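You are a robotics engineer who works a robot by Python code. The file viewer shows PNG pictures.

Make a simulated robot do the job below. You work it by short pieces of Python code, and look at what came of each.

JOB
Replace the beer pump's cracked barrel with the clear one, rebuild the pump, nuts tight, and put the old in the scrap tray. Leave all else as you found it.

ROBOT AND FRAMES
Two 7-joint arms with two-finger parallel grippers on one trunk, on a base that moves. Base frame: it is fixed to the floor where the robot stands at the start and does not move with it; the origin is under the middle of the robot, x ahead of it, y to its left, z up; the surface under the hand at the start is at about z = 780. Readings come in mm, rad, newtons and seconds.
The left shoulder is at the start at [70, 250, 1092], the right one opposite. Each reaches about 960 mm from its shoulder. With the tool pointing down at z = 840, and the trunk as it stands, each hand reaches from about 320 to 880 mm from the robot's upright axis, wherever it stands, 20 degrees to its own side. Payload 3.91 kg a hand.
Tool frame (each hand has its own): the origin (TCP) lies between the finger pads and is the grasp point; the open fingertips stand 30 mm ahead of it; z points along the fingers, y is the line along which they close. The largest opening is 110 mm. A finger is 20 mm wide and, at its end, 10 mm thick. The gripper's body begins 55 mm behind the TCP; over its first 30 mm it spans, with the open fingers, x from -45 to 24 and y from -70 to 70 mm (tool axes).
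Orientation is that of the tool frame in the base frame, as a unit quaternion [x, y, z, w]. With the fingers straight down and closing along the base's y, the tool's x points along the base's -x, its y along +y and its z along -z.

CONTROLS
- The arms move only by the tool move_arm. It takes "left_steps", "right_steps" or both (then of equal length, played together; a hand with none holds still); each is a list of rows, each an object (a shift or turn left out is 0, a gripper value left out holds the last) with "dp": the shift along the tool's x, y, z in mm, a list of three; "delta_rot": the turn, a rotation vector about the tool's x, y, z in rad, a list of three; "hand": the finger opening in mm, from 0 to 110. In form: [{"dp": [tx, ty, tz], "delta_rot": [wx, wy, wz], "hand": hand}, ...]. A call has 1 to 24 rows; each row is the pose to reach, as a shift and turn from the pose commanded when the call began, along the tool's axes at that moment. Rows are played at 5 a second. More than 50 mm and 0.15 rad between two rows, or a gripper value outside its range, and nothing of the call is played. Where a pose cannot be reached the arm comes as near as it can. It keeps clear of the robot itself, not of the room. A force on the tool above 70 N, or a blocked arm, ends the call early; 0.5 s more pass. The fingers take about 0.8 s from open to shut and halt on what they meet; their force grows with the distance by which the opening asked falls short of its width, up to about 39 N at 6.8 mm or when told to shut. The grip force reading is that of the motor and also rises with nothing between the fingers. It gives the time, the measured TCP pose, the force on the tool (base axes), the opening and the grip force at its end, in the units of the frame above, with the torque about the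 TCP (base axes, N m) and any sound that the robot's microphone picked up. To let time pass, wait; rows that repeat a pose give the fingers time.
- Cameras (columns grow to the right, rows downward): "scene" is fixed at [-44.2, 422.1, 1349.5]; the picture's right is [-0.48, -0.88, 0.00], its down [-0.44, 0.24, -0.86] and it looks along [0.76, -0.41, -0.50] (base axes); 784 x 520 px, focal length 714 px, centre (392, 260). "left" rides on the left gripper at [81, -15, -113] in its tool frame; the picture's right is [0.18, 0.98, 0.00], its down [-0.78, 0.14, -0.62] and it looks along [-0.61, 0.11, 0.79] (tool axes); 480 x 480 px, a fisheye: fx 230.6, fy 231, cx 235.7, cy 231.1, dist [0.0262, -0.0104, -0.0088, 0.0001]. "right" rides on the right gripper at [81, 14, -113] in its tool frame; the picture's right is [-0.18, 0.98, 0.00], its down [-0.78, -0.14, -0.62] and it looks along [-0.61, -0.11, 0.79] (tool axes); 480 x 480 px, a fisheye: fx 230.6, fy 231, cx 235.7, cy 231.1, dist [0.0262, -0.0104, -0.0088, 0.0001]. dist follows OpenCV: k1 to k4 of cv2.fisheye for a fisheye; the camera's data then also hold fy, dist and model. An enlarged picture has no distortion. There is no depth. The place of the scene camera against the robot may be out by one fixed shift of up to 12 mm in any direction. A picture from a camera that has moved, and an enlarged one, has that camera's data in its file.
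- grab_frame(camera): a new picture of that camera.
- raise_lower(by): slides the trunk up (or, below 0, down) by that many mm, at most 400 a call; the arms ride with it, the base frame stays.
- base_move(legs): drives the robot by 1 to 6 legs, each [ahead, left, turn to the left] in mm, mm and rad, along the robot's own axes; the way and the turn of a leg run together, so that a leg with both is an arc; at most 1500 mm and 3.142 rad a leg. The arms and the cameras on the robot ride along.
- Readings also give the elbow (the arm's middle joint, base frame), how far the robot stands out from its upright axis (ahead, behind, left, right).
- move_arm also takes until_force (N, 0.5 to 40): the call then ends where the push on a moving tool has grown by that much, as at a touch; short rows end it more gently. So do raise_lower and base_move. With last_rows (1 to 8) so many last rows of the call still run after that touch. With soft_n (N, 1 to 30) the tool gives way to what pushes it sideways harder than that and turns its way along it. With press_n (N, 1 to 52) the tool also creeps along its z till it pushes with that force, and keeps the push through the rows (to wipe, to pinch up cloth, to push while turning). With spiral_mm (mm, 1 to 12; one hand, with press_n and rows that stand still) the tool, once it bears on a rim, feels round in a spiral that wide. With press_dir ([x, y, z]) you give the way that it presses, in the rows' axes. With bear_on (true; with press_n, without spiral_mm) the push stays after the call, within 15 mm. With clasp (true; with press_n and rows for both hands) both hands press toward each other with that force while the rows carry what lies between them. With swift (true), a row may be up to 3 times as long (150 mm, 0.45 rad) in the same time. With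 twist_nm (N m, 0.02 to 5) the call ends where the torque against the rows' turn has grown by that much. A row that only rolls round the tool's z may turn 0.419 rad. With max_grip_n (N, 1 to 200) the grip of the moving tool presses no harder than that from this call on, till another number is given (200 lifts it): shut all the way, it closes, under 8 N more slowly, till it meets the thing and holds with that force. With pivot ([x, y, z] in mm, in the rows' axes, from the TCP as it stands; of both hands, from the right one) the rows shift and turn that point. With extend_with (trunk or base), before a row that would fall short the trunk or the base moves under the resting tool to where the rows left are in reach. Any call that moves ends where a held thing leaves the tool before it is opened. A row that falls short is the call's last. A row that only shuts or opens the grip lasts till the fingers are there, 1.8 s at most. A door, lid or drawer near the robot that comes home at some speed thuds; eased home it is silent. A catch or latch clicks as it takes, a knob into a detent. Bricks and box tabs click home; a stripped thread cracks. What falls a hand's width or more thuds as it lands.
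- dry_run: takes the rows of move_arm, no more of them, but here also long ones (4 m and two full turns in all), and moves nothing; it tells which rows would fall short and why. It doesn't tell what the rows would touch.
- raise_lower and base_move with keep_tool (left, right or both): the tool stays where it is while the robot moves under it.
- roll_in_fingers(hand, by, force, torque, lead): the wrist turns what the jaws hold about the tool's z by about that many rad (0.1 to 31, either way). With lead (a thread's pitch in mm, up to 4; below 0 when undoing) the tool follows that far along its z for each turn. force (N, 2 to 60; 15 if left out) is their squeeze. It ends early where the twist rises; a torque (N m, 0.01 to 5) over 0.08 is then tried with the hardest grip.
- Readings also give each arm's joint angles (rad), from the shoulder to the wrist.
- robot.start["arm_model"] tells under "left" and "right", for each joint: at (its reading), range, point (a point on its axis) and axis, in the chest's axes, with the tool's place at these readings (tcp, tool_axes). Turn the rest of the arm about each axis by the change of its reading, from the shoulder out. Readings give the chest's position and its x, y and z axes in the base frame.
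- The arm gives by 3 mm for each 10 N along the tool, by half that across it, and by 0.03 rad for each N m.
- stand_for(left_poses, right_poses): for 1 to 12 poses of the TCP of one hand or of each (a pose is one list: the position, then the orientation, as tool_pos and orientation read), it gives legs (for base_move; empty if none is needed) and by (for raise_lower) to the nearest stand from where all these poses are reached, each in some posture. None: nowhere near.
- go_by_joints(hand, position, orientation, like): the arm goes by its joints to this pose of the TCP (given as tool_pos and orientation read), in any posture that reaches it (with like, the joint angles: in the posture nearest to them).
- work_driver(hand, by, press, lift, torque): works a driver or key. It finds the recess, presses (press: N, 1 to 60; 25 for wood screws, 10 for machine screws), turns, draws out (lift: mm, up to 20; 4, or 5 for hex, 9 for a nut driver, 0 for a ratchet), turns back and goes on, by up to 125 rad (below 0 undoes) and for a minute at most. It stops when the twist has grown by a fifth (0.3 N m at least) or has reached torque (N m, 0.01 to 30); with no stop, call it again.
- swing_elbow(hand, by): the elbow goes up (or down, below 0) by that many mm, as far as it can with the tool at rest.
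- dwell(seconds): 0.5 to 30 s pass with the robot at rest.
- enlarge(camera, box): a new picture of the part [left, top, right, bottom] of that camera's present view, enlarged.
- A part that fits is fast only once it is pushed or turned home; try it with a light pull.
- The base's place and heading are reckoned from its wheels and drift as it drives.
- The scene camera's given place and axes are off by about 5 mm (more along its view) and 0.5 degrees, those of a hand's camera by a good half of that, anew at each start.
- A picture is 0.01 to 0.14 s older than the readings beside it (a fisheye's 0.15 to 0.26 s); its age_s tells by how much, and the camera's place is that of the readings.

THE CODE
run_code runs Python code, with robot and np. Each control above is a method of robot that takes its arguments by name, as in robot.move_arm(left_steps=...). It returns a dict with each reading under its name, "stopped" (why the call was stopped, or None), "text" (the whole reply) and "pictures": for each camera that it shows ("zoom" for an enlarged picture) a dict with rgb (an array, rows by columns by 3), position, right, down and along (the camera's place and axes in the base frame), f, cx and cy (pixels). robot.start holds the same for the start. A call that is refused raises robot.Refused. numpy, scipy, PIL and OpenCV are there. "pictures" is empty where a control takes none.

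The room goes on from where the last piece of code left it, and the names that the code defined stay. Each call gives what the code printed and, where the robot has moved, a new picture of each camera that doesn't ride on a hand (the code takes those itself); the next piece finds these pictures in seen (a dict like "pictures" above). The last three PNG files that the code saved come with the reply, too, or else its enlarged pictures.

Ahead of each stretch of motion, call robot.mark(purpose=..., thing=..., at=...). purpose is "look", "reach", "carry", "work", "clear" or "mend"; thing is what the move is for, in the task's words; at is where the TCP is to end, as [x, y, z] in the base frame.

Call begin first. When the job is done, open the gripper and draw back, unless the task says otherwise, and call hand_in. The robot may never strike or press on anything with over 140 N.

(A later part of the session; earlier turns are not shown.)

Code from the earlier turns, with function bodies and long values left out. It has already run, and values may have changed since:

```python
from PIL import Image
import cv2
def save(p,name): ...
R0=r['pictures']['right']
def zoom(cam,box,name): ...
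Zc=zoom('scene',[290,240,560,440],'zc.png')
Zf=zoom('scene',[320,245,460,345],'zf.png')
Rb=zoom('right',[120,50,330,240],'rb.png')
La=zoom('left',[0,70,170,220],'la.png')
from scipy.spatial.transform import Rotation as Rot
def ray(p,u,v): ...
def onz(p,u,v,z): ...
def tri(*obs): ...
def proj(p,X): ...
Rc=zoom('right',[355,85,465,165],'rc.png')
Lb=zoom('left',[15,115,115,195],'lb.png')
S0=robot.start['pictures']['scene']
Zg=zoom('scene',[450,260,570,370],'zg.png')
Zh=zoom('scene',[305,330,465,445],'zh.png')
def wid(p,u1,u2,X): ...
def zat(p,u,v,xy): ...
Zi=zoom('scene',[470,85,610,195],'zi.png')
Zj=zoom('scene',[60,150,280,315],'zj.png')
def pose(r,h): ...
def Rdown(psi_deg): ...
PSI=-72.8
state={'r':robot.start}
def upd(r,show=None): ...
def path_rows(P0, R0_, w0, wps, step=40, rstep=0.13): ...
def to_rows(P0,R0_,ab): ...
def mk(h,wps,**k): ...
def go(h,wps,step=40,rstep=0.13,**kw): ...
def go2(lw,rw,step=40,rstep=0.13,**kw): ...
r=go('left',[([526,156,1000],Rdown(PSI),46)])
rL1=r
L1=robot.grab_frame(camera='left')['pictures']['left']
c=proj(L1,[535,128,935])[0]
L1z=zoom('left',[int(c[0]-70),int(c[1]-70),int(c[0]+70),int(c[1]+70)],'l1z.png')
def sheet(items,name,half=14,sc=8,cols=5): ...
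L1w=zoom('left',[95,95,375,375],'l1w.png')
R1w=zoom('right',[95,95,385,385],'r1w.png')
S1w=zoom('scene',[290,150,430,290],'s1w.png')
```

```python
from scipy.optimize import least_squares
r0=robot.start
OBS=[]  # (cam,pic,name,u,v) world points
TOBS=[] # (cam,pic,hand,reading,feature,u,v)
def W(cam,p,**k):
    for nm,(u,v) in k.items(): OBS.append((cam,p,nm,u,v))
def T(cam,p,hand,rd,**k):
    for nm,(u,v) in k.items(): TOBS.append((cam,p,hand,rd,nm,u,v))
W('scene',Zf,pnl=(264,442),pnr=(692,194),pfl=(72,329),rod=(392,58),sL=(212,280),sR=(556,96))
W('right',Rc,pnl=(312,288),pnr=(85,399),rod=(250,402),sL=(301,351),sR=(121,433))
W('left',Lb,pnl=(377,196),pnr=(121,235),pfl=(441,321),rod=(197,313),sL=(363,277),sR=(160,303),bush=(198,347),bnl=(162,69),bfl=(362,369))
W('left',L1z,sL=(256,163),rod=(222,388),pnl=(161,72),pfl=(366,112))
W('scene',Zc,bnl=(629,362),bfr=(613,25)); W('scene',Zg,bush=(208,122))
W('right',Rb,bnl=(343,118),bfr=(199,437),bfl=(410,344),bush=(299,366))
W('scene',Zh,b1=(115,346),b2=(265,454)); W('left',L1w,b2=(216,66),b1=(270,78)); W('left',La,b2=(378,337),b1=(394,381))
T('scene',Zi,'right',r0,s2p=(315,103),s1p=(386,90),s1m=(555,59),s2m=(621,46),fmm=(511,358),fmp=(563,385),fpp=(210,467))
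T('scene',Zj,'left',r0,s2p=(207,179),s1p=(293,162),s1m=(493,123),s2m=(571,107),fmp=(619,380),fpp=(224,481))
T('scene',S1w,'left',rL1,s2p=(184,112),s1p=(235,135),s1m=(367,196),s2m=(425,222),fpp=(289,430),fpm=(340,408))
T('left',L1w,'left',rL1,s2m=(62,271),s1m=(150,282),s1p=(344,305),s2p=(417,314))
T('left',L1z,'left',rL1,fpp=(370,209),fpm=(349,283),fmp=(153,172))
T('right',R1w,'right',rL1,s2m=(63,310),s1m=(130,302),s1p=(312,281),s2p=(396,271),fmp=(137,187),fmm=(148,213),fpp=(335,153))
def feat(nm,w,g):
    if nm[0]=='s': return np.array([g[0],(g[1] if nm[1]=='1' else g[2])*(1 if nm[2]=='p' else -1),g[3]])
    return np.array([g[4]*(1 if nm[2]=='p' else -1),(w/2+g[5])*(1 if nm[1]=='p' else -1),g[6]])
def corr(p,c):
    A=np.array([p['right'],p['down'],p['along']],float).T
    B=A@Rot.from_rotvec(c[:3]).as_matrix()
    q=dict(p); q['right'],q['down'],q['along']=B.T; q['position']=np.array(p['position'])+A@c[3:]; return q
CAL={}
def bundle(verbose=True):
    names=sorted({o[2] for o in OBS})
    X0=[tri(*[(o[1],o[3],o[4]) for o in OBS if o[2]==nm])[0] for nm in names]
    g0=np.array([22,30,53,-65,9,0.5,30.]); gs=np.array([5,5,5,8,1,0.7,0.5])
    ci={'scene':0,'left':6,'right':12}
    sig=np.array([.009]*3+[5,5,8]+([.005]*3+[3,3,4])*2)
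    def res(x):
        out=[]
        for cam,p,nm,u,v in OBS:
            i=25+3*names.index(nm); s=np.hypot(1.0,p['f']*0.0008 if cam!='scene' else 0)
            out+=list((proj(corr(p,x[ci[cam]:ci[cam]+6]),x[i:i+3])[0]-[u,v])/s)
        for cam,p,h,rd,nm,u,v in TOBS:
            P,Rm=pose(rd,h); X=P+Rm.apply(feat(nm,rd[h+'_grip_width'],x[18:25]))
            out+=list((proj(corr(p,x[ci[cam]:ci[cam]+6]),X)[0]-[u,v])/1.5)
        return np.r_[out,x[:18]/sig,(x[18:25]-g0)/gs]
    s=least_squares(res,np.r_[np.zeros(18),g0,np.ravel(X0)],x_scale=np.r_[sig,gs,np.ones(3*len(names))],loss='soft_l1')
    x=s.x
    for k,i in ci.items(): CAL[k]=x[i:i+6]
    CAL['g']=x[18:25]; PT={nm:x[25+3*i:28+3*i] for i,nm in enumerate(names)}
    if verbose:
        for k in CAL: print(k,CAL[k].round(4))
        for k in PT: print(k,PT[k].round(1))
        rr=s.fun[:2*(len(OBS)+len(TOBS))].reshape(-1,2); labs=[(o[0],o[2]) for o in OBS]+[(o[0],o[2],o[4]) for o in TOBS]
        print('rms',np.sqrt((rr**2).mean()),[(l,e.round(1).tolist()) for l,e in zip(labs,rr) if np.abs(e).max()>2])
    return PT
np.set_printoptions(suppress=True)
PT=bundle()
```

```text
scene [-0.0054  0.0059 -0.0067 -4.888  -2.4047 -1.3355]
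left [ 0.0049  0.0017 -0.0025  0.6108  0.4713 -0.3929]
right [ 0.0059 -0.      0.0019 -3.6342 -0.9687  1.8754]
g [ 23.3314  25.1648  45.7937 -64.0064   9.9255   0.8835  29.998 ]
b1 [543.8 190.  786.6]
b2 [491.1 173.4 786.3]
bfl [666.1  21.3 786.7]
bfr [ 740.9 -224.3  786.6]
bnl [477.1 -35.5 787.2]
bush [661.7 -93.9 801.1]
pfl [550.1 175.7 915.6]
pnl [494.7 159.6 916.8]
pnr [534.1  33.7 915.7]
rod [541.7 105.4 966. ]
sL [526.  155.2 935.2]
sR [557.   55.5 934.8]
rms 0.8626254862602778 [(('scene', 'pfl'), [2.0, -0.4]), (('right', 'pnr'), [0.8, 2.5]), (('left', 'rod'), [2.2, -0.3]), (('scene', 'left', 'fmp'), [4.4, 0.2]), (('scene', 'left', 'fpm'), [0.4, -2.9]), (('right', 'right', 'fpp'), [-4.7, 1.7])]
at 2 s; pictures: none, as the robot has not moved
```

```python
r=go('left',[([526,155.2,960],Rdown(PSI),42),([526,155.2,950.5],None,36)],step=25)
r=go('left',[([526,155.2,950.5],Rdown(PSI),0)]*4,max_grip_n=15)
rL2=r
c=proj(robot.grab_frame(camera='left')['pictures']['left'],[526,155,928])[0]
L2z=zoom('left',[int(c[0]-55),int(c[1]-55),int(c[0]+55),int(c[1]+55)],'l2z.png')
S2z=zoom('scene',[310,250,420,340],'s2z.png')
print(proj(corr(L2z,CAL['left']),PT['sL']))
```

```text
left pos [524.8 155.3 952.2] yaw/tilt [-72.59   0.12  -0.23] F [0.0, -0.9, 0.1] T [0.0, 0.02, 0.01] w 36.4 g 0.1 j [1.569, 0.714, -1.433, 1.958, 1.621, -1.698, -0.021]
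  t 4.2 stopped: None chest [5.0, 0.1, 1094.2]
left pos [527.3 155.  949.1] yaw/tilt [-72.59   0.14   0.18] F [0.9, 0.3, -0.4] T [-0.01, -0.1, 0.05] w 25.8 g 14.9 j [1.566, 0.71, -1.435, 1.957, 1.611, -1.696, -0.019]
  t 5.1 stopped: None chest [5.1, 0.2, 1094.2]
[[238.30359178 274.61814568]]
at 5 s; pictures: scene, l2z.png, s2z.png
```

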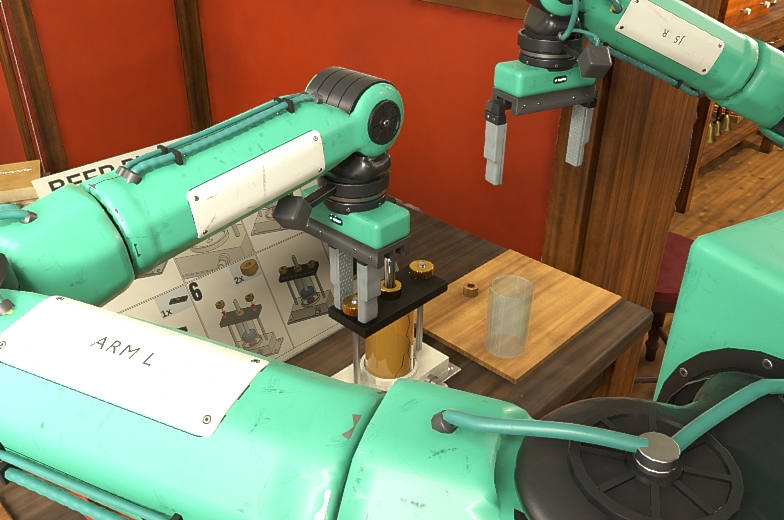

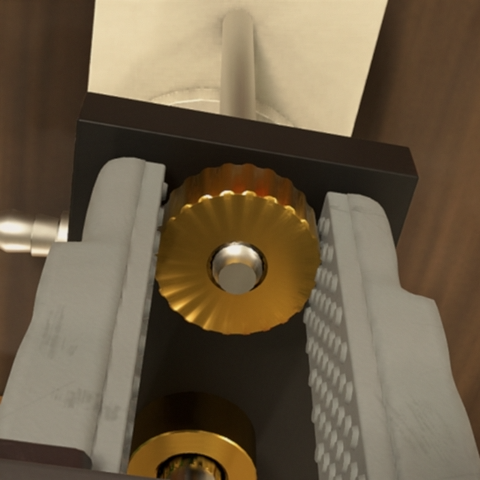

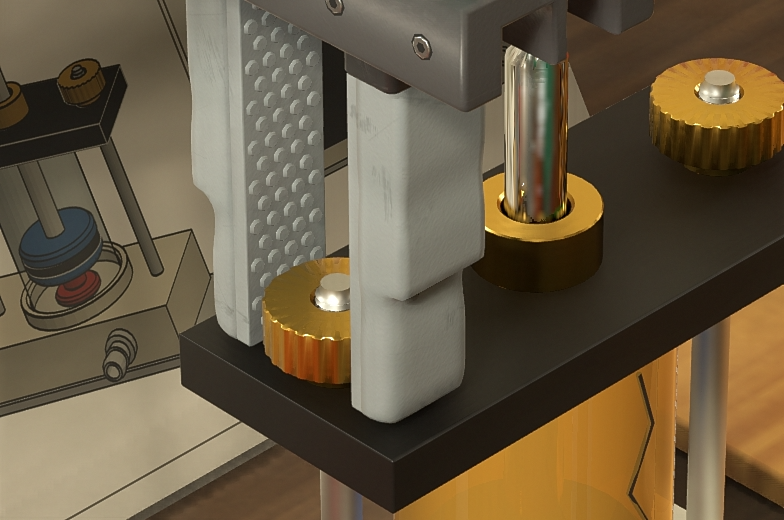

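```python
robot.mark(purpose='work',thing='left nut',at=[527,155,962])
r=upd(robot.roll_in_fingers(hand='left',by=-12.6,force=20,torque=1.5,lead=-1.5),['left']); print(r['text'])
rL3=r
S3z=zoom('scene',[310,250,420,340],'s3z.png')
def hz(h,X,half,name):
    p=robot.grab_frame(camera=h)['pictures'][h]; c=proj(p,X)[0]
    c=np.clip(c,half,479-half)
    return zoom(h,[int(c[0]-half),int(c[1]-half),int(c[0]+half),int(c[1]+half)],name)
L3z=hz('left',[526,155,928],55,'l3z.png')
```

```text
left pos [526.2 154.4 951.1] yaw/tilt [-88.06   0.08   0.08] F [0.7, -0.4, 0.0] T [0.02, -0.01, 0.0] w 40.2 g 0.1 j [1.428, 0.686, -1.264, 1.957, 1.545, -1.813, -0.286]
  t 20.4 stopped: it turns too hard, or the strokes slip, at about 0.45 N m chest [4.9, 0.1, 1094.2]
clock: 20.4
left_tool_pos: [526.2, 154.4, 951.1]
left_orientation: [0.695, 0.719, 0.001, 0.0]
left_ft_force: [0.7, -0.4, 0.0]
left_mean force: [0.34, 0.17, 0.0]
left_torque: [0.02, -0.01, 0.0]
left_grip_width: 40.2
left_grip_force: 0.1
left_joint angles: [1.428, 0.686, -1.264, 1.957, 1.545, -1.813, -0.286]
left_elbow: [387.8, 489.0, 1053.7]
right_tool_pos: [568.9, -106.5, 1042.7]
right_orientation: [0.001, 1.0, 0.0, -0.001]
right_ft_force: [0.2, -0.3, 0.5]
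right_mean force: [0.2, 0.19, 0.21]
right_torque: [0.01, 0.01, -0.01]
right_grip_width: 110.0
right_grip_force: 0.1
right_joint angles: [1.504, 0.473, -1.11, 1.723, -1.569, 2.005, -1.906]
right_elbow: [431.7, -414.6, 1080.7]
trunk travel left (down, up): [-529.0, 411.0]
robot x, y, heading: [-0.5, 1.5, 0.002]
stands out: [619.0, 290.0, 566.0, 497.0]
chest position: [4.9, 0.1, 1094.2]
chest axes: [[1.0, -0.0001, -0.0042], [0.0, 1.0, -0.0003], [0.0042, 0.0003, 1.0]]
fingers rolled: -2.618
strokes: 4
stopped: it turns too hard, or the strokes slip, at about 0.45 N m
at 20 s; pictures: scene, s3z.png, l3z.png
```

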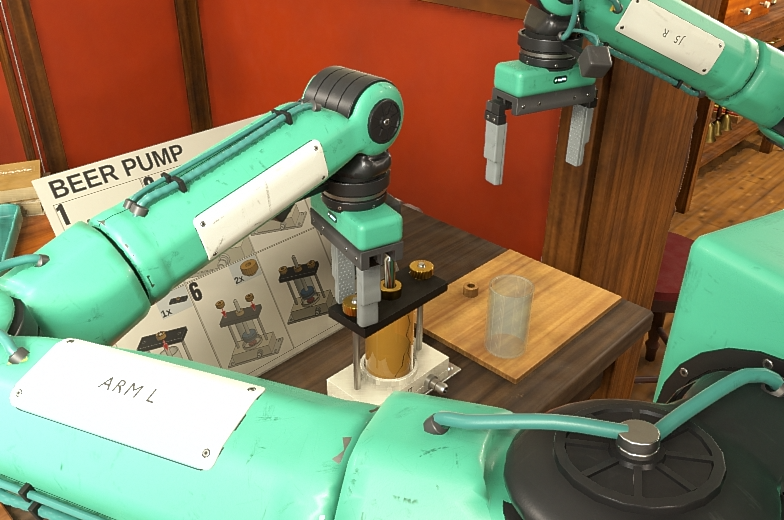

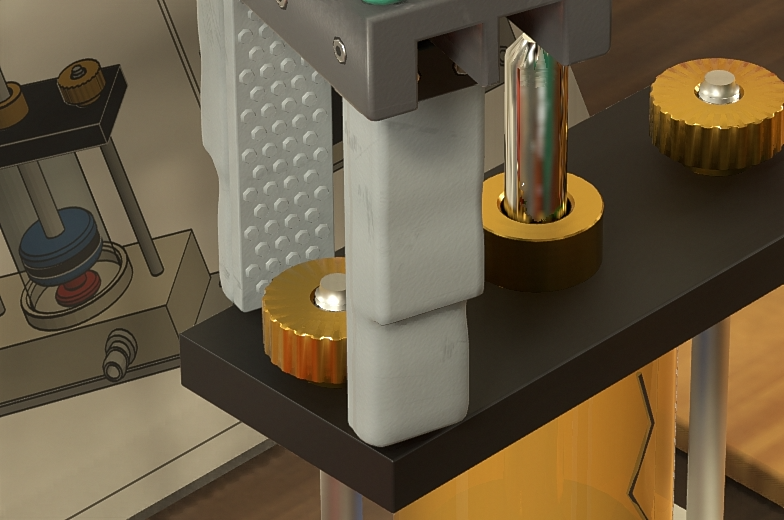

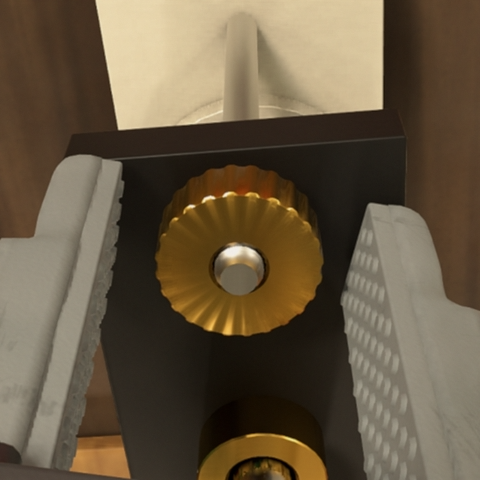

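```python
r=upd(robot.move_arm(left_steps=[{'dp':[0,0,1.5],'hand':0}],max_grip_n=200),['left'])
r=upd(robot.roll_in_fingers(hand='left',by=-12.6,force=39,torque=1.5,lead=-1.5),['left']); print(r['text'].split('chest axes')[1])
rL4=r
S4z=zoom('scene',[310,250,420,340],'s4z.png')
L4z=hz('left',[526,155,928],55,'l4z.png')
```

```text
left pos [526.  153.9 949.4] yaw/tilt [-88.06   0.08  -0.08] F [0.2, -1.5, 0.6] T [0.0, -0.01, 0.04] w 25.3 g 39.7 j [1.447, 0.693, -1.293, 1.955, 1.553, -1.791, -0.29]
  t 21.1 stopped: None chest [4.7, -0.2, 1096.3]
left pos [526.8 155.7 954.2] yaw/tilt [-86.68   0.4    0.09] F [0.3, -0.4, 0.8] T [0.01, 0.04, -0.03] w 39.5 g 0.1 j [1.339, 0.656, -1.143, 1.955, 1.494, -1.908, -0.267]
  t 51.5 stopped: None chest [4.6, 0.1, 1094.5]
: [[1.0, 0.0, -0.0044], [0.0, 1.0, -0.0003], [0.0044, 0.0003, 1.0]]
fingers rolled: -12.601
strokes: 6
at 52 s; pictures: scene, s4z.png, l4z.png
```

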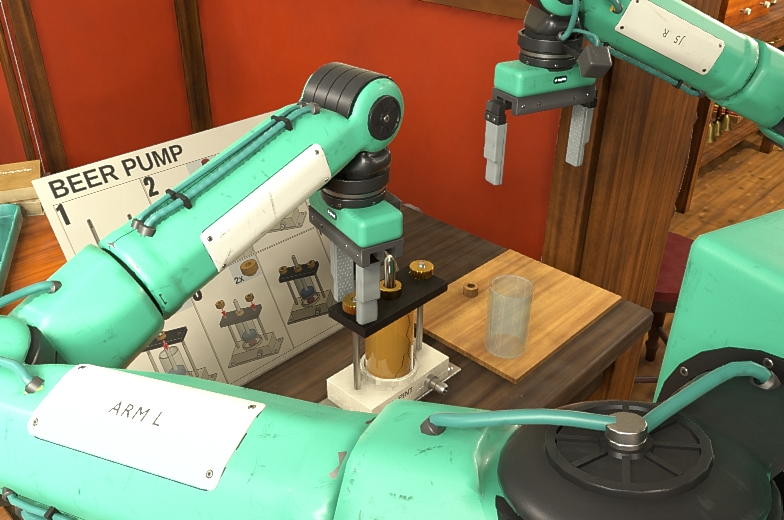

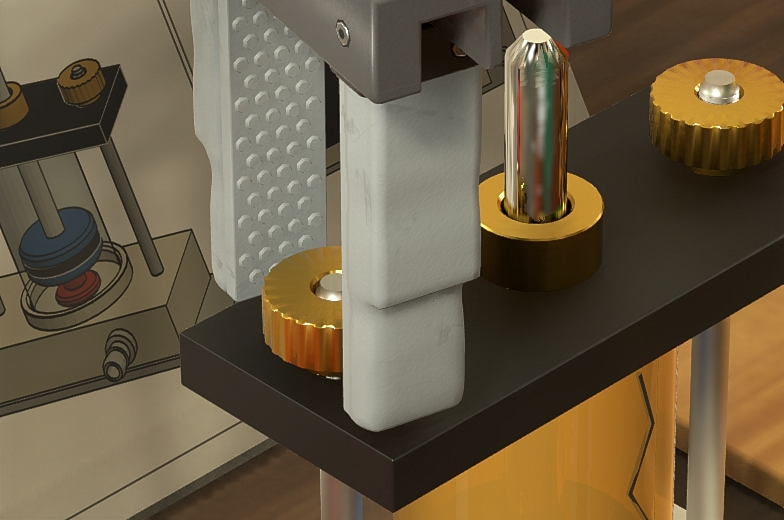

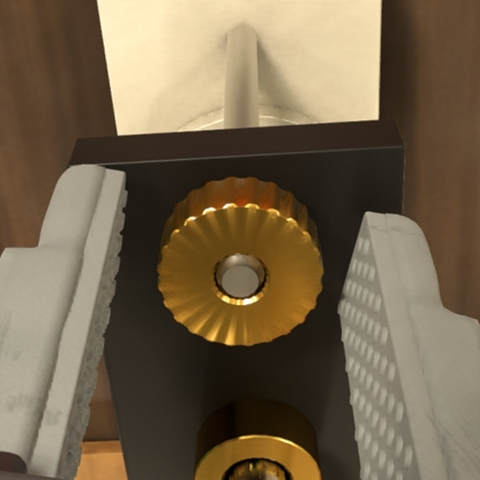

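```python
r=upd(robot.roll_in_fingers(hand='left',by=-31,force=20,lead=-1.25),['left']); print(r['text'].split('chest axes')[1])
rL5=r
S5z=zoom('scene',[310,240,420,330],'s5z.png')
L5z=hz('left',[526,155,935],55,'l5z.png')
```

```text
left pos [526.4 154.7 961.4] yaw/tilt [73.74 -0.32  0.62] F [0.7, 0.4, -0.4] T [0.01, -0.01, -0.01] w 25.3 g 17.8 j [1.321, 0.639, -1.098, 1.946, 1.497, -1.951, 2.532]
  t 84.2 stopped: it has come off its thread and is still held chest [4.6, 0.1, 1094.0]
: [[1.0, 0.0, -0.0043], [0.0, 1.0, -0.0003], [0.0043, 0.0003, 1.0]]
fingers rolled: -15.359
strokes: 6
stopped: it has come off its thread and is still held
at 84 s; pictures: scene, s5z.png, l5z.png
```

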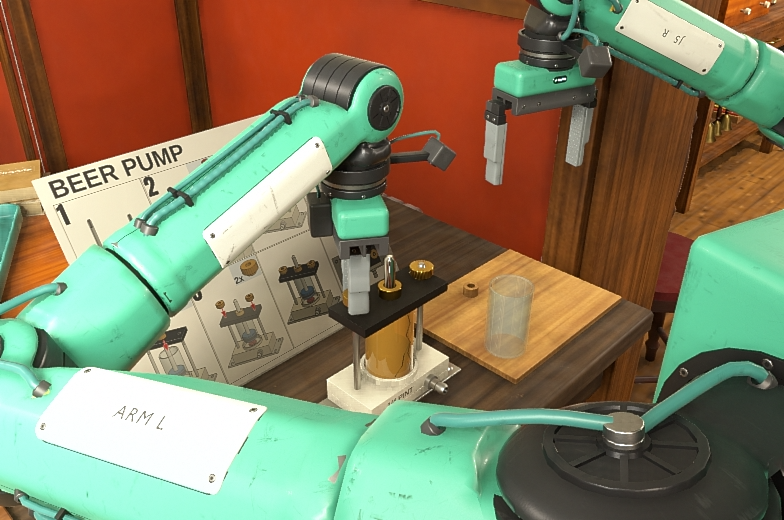

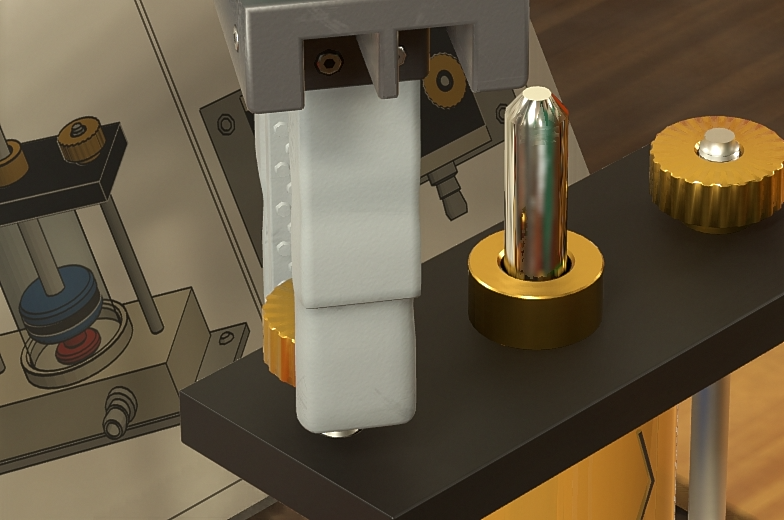

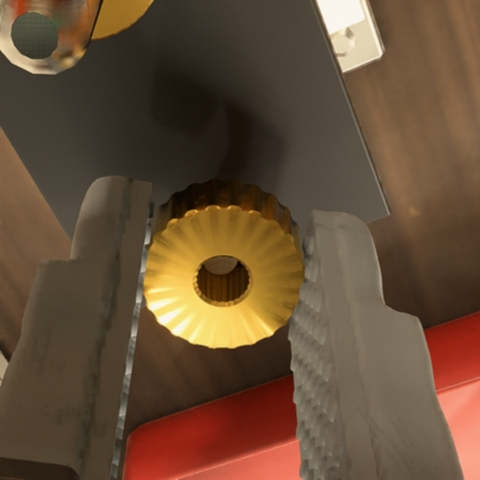

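```python
CMD={}
def sync(h): CMD[h]=pose(state['r'],h)
sync('left'); sync('right')
def plan(h,wps,**k):
    P0,R0_=CMD[h]; ab=path_rows(P0,R0_,None,wps,**k); return to_rows(P0,R0_,ab),ab
def go(h,wps,step=40,rstep=0.14,**kw):
    rows,ab=plan(h,wps,step=step,rstep=rstep)
    r=upd(robot.move_arm(**{h+'_steps':rows},**kw),[h])
    extra=r['text'].split('chest axes')[1].split('\n')[1:]
    if extra: print('  ',extra)
    if h+'_mean force' in r: print('   mean F',r[h+'_mean force'])
    if r['stopped'] or 'press_n' in kw or 'soft_n' in kw: sync(h)
    else: CMD[h]=ab[-1][:2]
    return r
def go2(lw,rw,step=40,rstep=0.14,**kw):
    l,al=plan('left',lw,step=step,rstep=rstep); rr,ar=plan('right',rw,step=step,rstep=rstep)
    while len(l)<len(rr): l.append(l[-1])
    while len(rr)<len(l): rr.append(rr[-1])
    r=upd(robot.move_arm(left_steps=l,right_steps=rr,**kw),['left','right'])
    extra=r['text'].split('chest axes')[1].split('\n')[1:]
    if extra: print('  ',extra)
    if r['stopped']: sync('left'); sync('right')
    else: CMD['left']=al[-1][:2]; CMD['right']=ar[-1][:2]
    return r
def grip(h,w,**kw):
    return go(h,[(CMD[h][0],None,w)],**kw)
robot.mark(purpose='carry',thing='left nut',at=[475,235,815])
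r=go('left',[([526.4,154.7,987],None,None,13),([475,235,965],Rdown(-28),None),([475,235,830],Rdown(PSI),None)])
L6=robot.grab_frame(camera='left')['pictures']['left']; save(L6,'l6.png')
L6z=hz('left',[475,235,805],55,'l6z.png')
```

```text
left pos [474.5 235.2 828.9] yaw/tilt [-73.01  -0.16  -0.02] F [-0.1, 0.1, 0.2] T [-0.01, 0.02, -0.02] w 25.5 g 37.7 j [1.274, 0.962, -1.431, 2.136, 1.37, -1.569, -0.112]
  t 88.7 stopped: None chest [4.5, 0.6, 1094.4]
at 89 s; pictures: scene, l6.png, l6z.png
```

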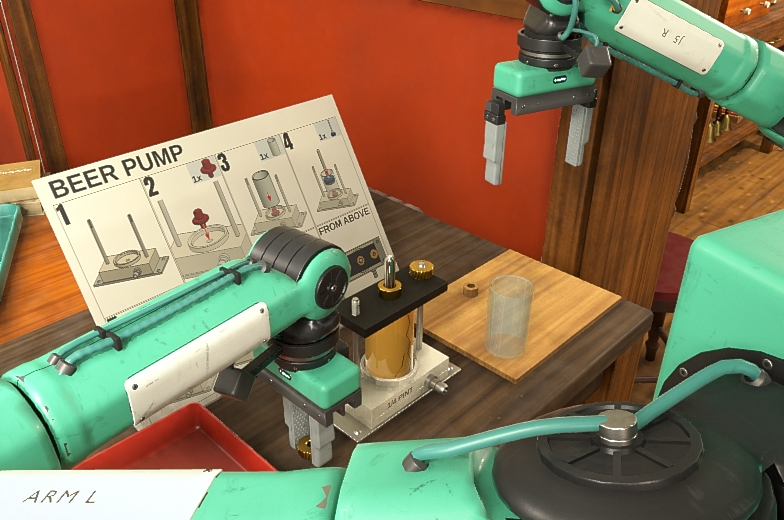

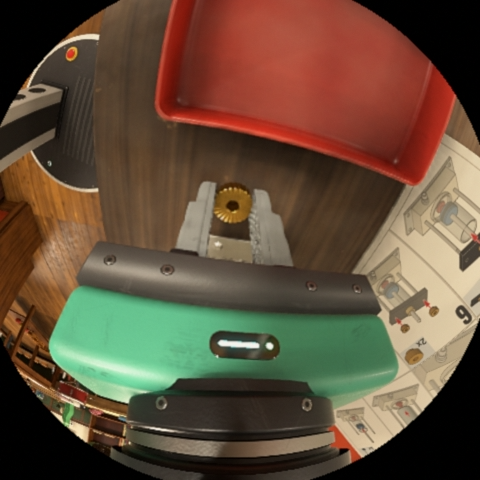

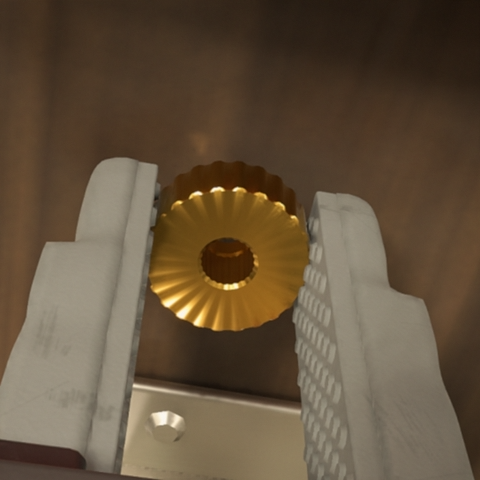

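```python
r=go('left',[([475,235,808],None,None)],step=2.5,until_force=3)
rL7=r
S7z=zoom('scene',[260,400,380,480],'s7z.png')
S7y=zoom('scene',[20,85,400,335],'s7y.png')
S7x=zoom('scene',[320,245,460,345],'s7x.png')
```

```text
left pos [474.7 234.9 813.1] yaw/tilt [-72.85  -0.23  -0.12] F [0.3, -0.3, -0.6] T [-0.02, -0.03, -0.01] w 25.5 g 37.4 j [1.246, 0.956, -1.445, 2.122, 1.337, -1.545, -0.113]
  t 91.0 stopped: stopped in row 9 (left hand): the force on the tool changed by as much as was asked; the commanded pose now lies on the row's line, as far along as the tool got chest [4.2, 0.5, 1094.3]
   ["stopped in row 9 (left hand): the force on the tool changed by as much as was asked; the commanded pose now lies on the row's line, as far along as the tool got"]
at 91 s; pictures: scene, s7z.png, s7y.png, s7x.png
```

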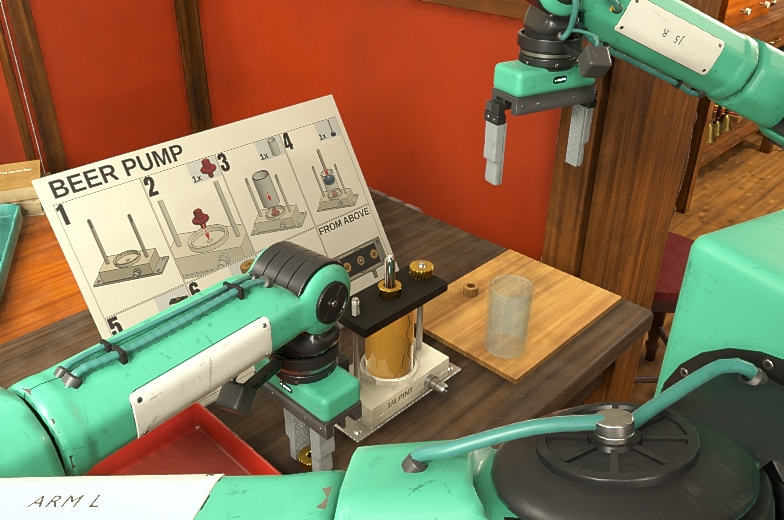

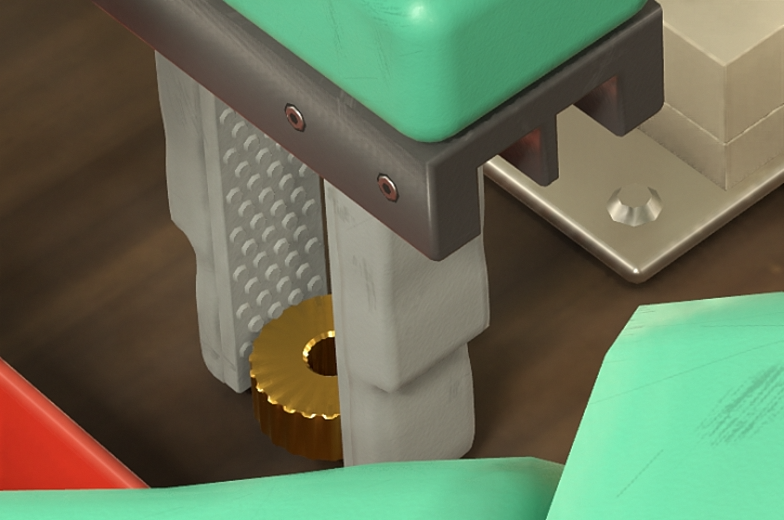

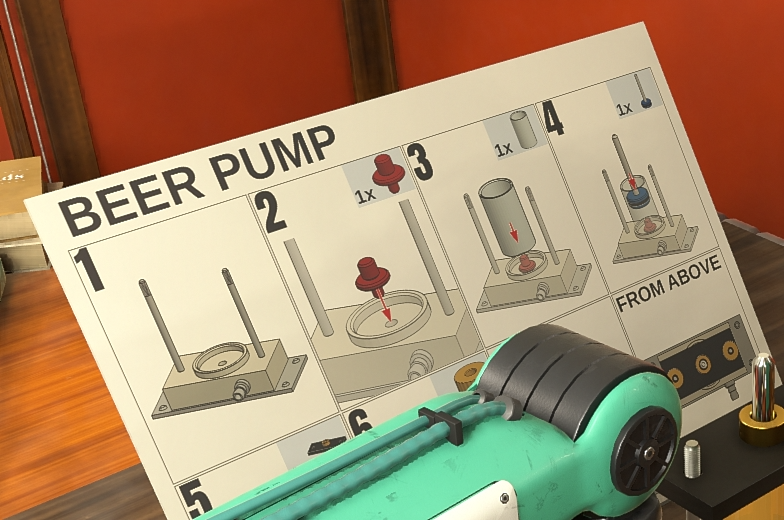

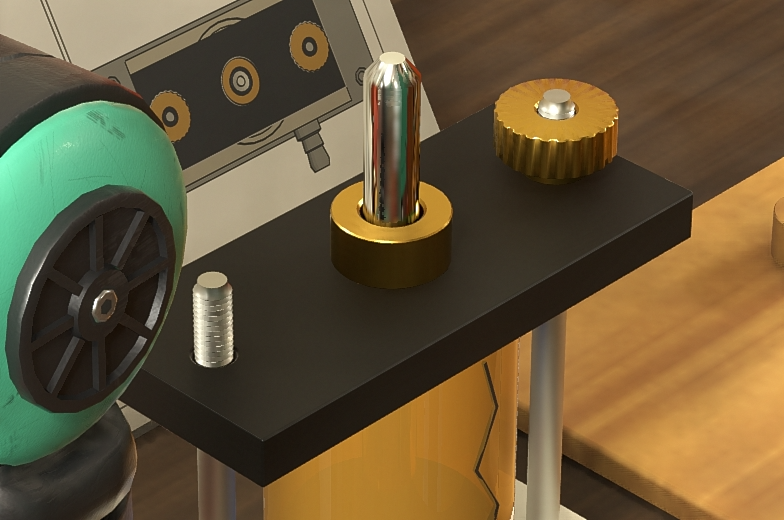

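```python
nutL_xy=np.array([474.7,234.9]); 
robot.mark(purpose='clear',thing='left nut',at=[460,345,990])
r=grip('left',42)
rL8=r; L8z=hz('left',[475,235,790],55,'l8z.png')
r=go('left',[([474.7,236,850],None,None),([460,345,990],Rdown(PSI),76)])
robot.mark(purpose='reach',thing='right nut',at=[557,55.5,950])
r=go('right',[([557,55.5,1000],Rdown(PSI),44)])
rR1=r
R1z=hz('right',[562,40,935],70,'r1z.png')
S8z=zoom('scene',[350,130,510,290],'s8z.png')
R1=robot.grab_frame(camera='right')['pictures']['right']; save(R1,'r1.png')
print(proj(corr(R1z,CAL['right']),[PT['sR'],PT['rod'],PT['pnr']]))
```

```text
left pos [475.2 234.6 813.1] yaw/tilt [-72.85  -0.23  -0.12] F [-0.2, 0.1, 0.2] T [-0.02, 0.03, 0.03] w 42.1 g 0.0 j [1.246, 0.956, -1.443, 2.121, 1.337, -1.545, -0.113]
  t 91.5 stopped: None chest [4.2, 0.5, 1094.3]
   mean F [-0.12, 0.18, -0.08]
left pos [460.2 347.6 990.5] yaw/tilt [-72.85  -0.09   0.07] F [0.8, -0.8, -0.3] T [0.0, 0.01, -0.02] w 76.1 g 0.1 j [1.513, 1.227, -1.241, 2.136, 1.696, -1.81, -0.351]
  t 93.3 stopped: None chest [4.2, -0.1, 1094.5]
right pos [555.1  56.7 999.4] yaw/tilt [-72.69  -0.09   0.07] F [-0.4, -0.3, -0.4] T [0.0, -0.03, -0.02] w 43.4 g 0.0 j [1.684, 0.178, -1.464, 1.552, -1.464, 1.696, -0.487]
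  t 95.9 stopped: None chest [4.6, 2.9, 1094.9]
[[244.31836848 210.25709816]
 [200.74631262  30.49619377]
 [158.62109732 240.02622859]]
at 96 s; pictures: scene, r1z.png, s8z.png, r1.png
```

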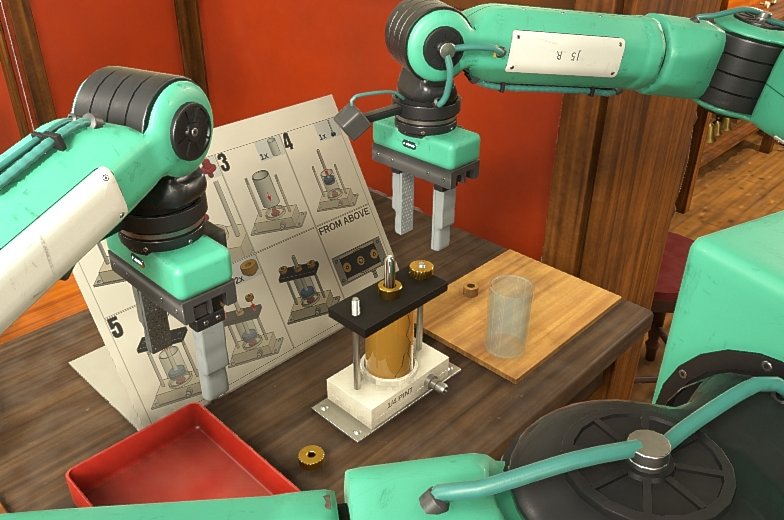

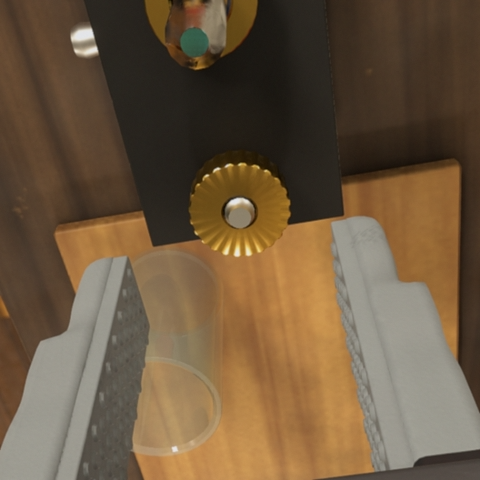

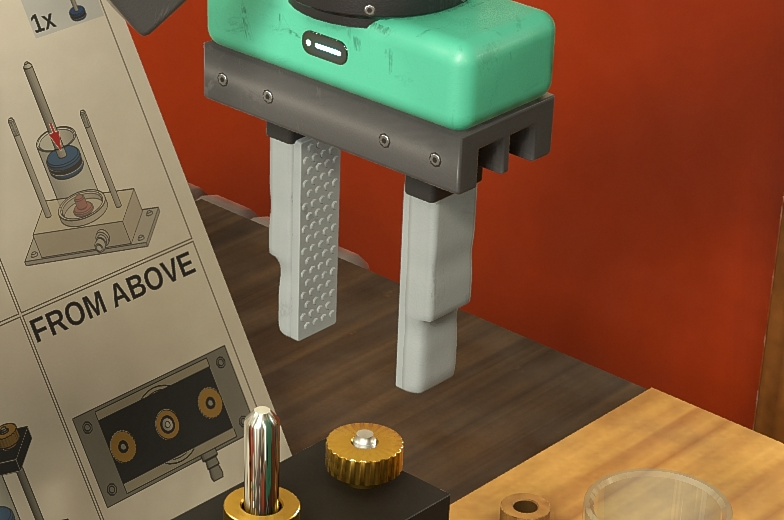

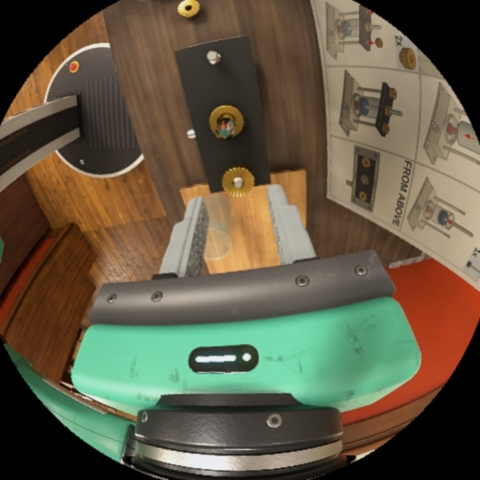

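```python
CMD['right']=(CMD['right'][0]+np.array(r0['right_tool_pos'])-np.array(rL5['right_tool_pos']),CMD['right'][1]); print(CMD['right'][0])
R1y=hz('right',[530,140,925],62,'r1y.png')
W('right',R1z,sR=(239,214),rod=(193,41),pnr=(153,246),pfr=(343,215),bnl=(55,232),bfl=(461,165))
W('left',L2z,sL=(237,277))
T('scene',S8z,'right',rR1,s2p=(222,79),s1p=(267,96),s1m=(384,140),s2m=(435,159),fpp=(300,341),fpm=(336,324))
T('right',R1z,'right',rR1,fmp=(127,256),fmm=(149,325),fpp=(331,222))
T('scene',S7z,'left',rL7,s1m=(294,117),s2m=(387,187))
TOBS[:]=[o for o in TOBS if not (o[1] is R1w and o[4]=='fpp') and not (o[1] is Zj and o[4]=='fmp')]
W('right',Rc,pfr=(95,468))
PT=bundle()
S8y=zoom('scene',[280,425,350,485],'s8y.png')
```

```text
[555.2  57.6 999.7]
scene [-0.0038  0.0061 -0.0056 -4.9847 -1.4034 -1.8093]
left [ 0.0029  0.0004 -0.0018  0.7506  0.1521 -1.013 ]
right [ 0.0048 -0.0035  0.0049 -2.5627 -1.8716  0.1981]
g [ 23.7734  25.2121  45.8838 -64.3311   9.735    1.0603  29.9986]
b1 [543.7 190.1 787.3]
b2 [491.  173.5 786.9]
bfl [666.3  21.6 788. ]
bfr [ 739.8 -223.9  788. ]
bnl [476.5 -34.9 788.4]
bush [660.6 -93.3 802.5]
pfl [549.8 175.8 916.2]
pfr [587.3  51.3 919.4]
pnl [494.3 159.8 917.4]
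pnr [533.   34.2 916.8]
rod [541.  105.5 966.8]
sL [525.7 155.4 936. ]
sR [556.1  55.9 935.8]
rms 0.8979757928663994 [(('right', 'pnr'), [0.7, 2.2]), (('right', 'rod'), [0.2, -2.2]), (('right', 'pnr'), [0.9, -2.4]), (('scene', 'right', 'fpp'), [-2.4, 1.3]), (('scene', 'left', 'fpm'), [-0.3, -2.1]), (('right', 'right', 's1p'), [-2.5, 0.9]), (('right', 'right', 's2p'), [-4.0, 1.2]), (('scene', 'right', 'fpm'), [1.2, -2.4])]
at 96 s; pictures: r1y.png, s8y.png
```

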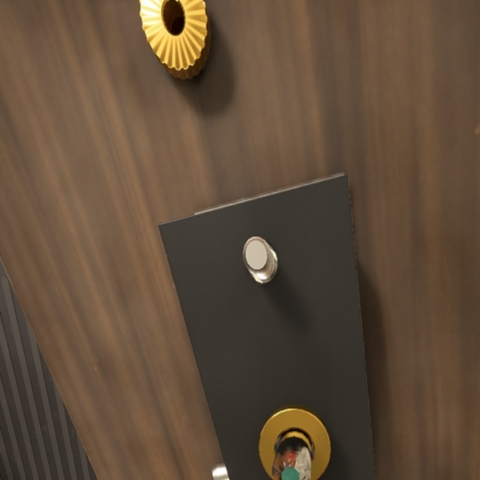

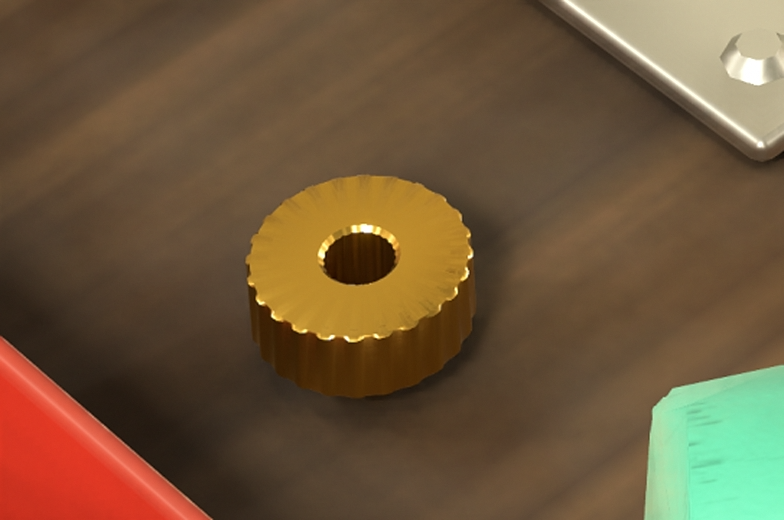

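```python
W('right',R1y,sL=(256,254),pnl=(159,226),pfl=(346,176))
r=go('right',[([556.3,55.7,960],Rdown(PSI),40),([556.3,55.7,950.5],None,36)],step=25)
r=grip('right',0)
rR2=r
R2z=hz('right',[556,56,928],55,'r2z.png')
S9z=zoom('scene',[370,215,480,305],'s9z.png')
if np.linalg.norm(r['right_ft_force'])<8:
    robot.mark(purpose='work',thing='right nut',at=[556,56,962])
    r=upd(robot.roll_in_fingers(hand='right',by=-31,force=39,torque=1.5,lead=-1.25),['right']); print(r['text'].split('chest axes')[1])
    sync('right'); rR3=r
    R3z=hz('right',[556,56,938],55,'r3z.png')
```

```text
right pos [555.   55.5 952.6] yaw/tilt [-72.69  -0.16  -0.02] F [-0.8, 0.2, 1.0] T [0.01, -0.01, 0.03] w 35.5 g 0.1 j [1.623, 0.188, -1.51, 1.576, -1.52, 1.644, -0.482]
  t 97.5 stopped: None chest [4.6, 3.0, 1094.9]
right pos [556.9  54.4 953. ] yaw/tilt [-72.75  -0.16  -0.02] F [4.4, 0.5, 0.2] T [0.0, -0.05, 0.02] w 25.5 g 38.7 j [1.625, 0.19, -1.51, 1.576, -1.524, 1.642, -0.482]
  t 98.1 stopped: None chest [3.1, 1.6, 1093.6]
   mean F [1.9, 0.87, -0.47]
right pos [558.3  54.2 961.3] yaw/tilt [-62.52  -0.67   0.  ] F [-0.2, 0.5, -0.8] T [0.02, 0.01, 0.0] w 25.4 g 39.1 j [1.602, 0.183, -1.457, 1.571, -1.552, 1.696, -0.661]
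  t 168.2 stopped: it has come off its thread and is still held chest [4.7, 2.2, 1093.6]
: [[1.0, 0.0, -0.0038], [0.0, 1.0, -0.0016], [0.0038, 0.0016, 1.0]]
fingers rolled: -28.449
strokes: 12
stopped: it has come off its thread and is still held
at 168 s; pictures: scene, r2z.png, s9z.png, r3z.png
```

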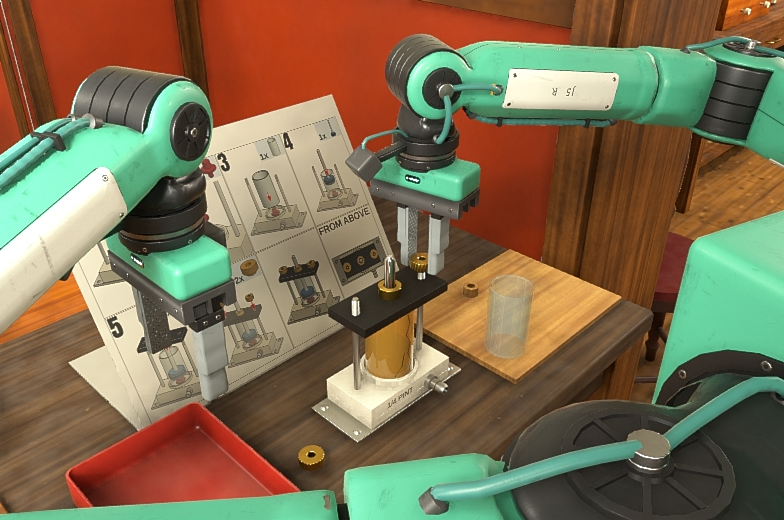

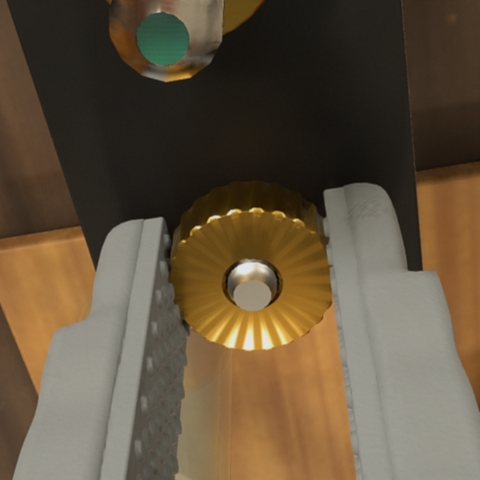

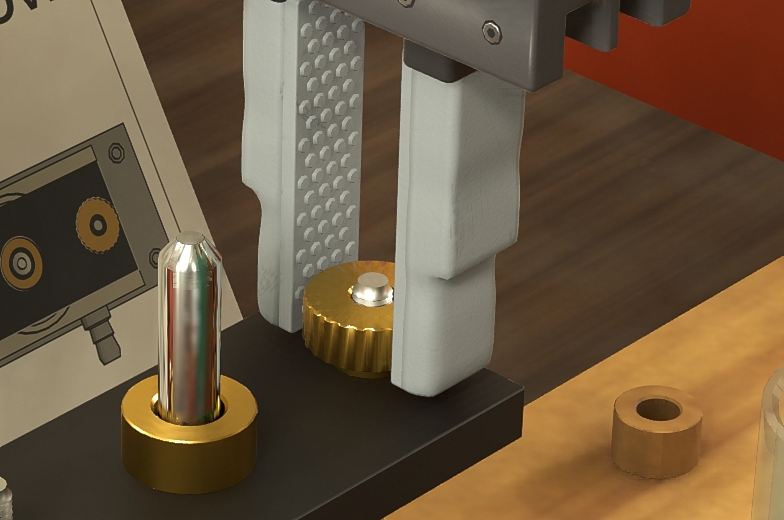

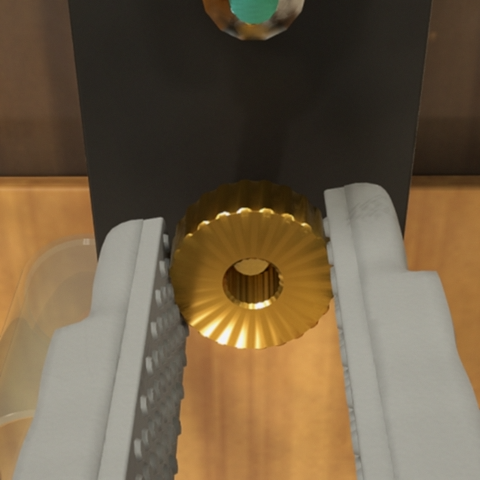

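```python
def vline(*obs):
    A=np.zeros((2,2));b=np.zeros(2)
    for p,u,v in obs:
        o,d=ray(p,u,v); d=d[:2]/np.linalg.norm(d[:2]); M=np.eye(2)-np.outer(d,d); A+=M;b+=M@o[:2]
    return np.linalg.solve(A,b).round(0)
print('red/wood boundary',vline((S0,549,255),(Lb,50,415)),vline((S0,549,255),(R0,112,270)),vline((S0,563,120),(Rb,45,470)))
print('pillar outer edge',vline((S0,680,200),(R0,60,290)),vline((S0,680,200),(R1w,20,258)))
print('table corner',onz(Rb,39,244,780),onz(S0,654,313,780))
im=cv2.resize(np.ascontiguousarray(R0['rgb']),None,fx=2,fy=2,interpolation=cv2.INTER_CUBIC); Image.fromarray(im).save('r0big.png')
```

```text
red/wood boundary [ 822. -381.] [391.  19.] [420.  -4.]
pillar outer edge [ 1078. -1044.] [ 1299. -1332.]
table corner [ 517.43493876 -302.9070941   780.        ] [ 510.32097159 -300.6498339   780.        ]
at 168 s; pictures: r0big.png
```

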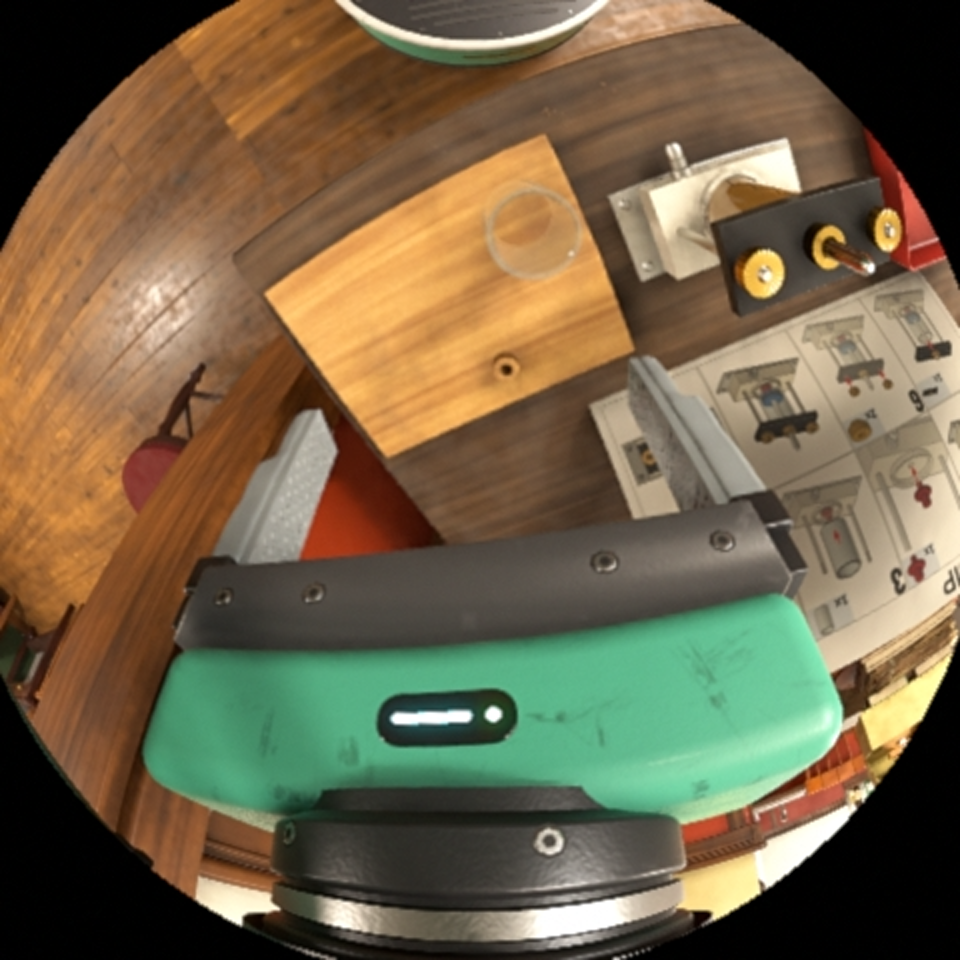

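```python
robot.mark(purpose='carry',thing='right nut',at=[667,-159,823])
r=go('right',[([558.3,54.2,988],None,None,14),([610,-50,965],Rdown(PSI),None),([660,-146,885],None,None),([667,-159,836],None,None,28)])
r=go('right',[([667,-159,816],None,None)],step=2.5,until_force=3)
rR4=r
R4z=hz('right',[667,-159,800],55,'r4z.png')
S10z=zoom('scene',[460,210,570,300],'s10z.png')
```

```text
right pos [ 666.2 -159.8  833.8] yaw/tilt [-72.34  -0.16  -0.02] F [-0.1, -0.3, -1.0] T [0.02, 0.03, 0.04] w 25.4 g 39.3 j [1.426, 0.543, -1.52, 1.452, -1.695, 1.527, -0.969]
  t 170.9 stopped: None chest [3.9, 0.5, 1094.5]
right pos [ 666.4 -157.6  824.5] yaw/tilt [-72.34   0.     0.  ] F [0.4, -0.5, 1.1] T [0.0, -0.01, -0.01] w 25.4 g 39.4 j [1.412, 0.536, -1.527, 1.442, -1.705, 1.515, -0.97]
  t 172.7 stopped: stopped in row 7 (right hand): the force on the tool changed by as much as was asked; the commanded pose now lies on the row's line, as far along as the tool got chest [3.8, 0.7, 1094.5]
   ["stopped in row 7 (right hand): the force on the tool changed by as much as was asked; the commanded pose now lies on the row's line, as far along as the tool got"]
at 173 s; pictures: scene, r4z.png, s10z.png
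```

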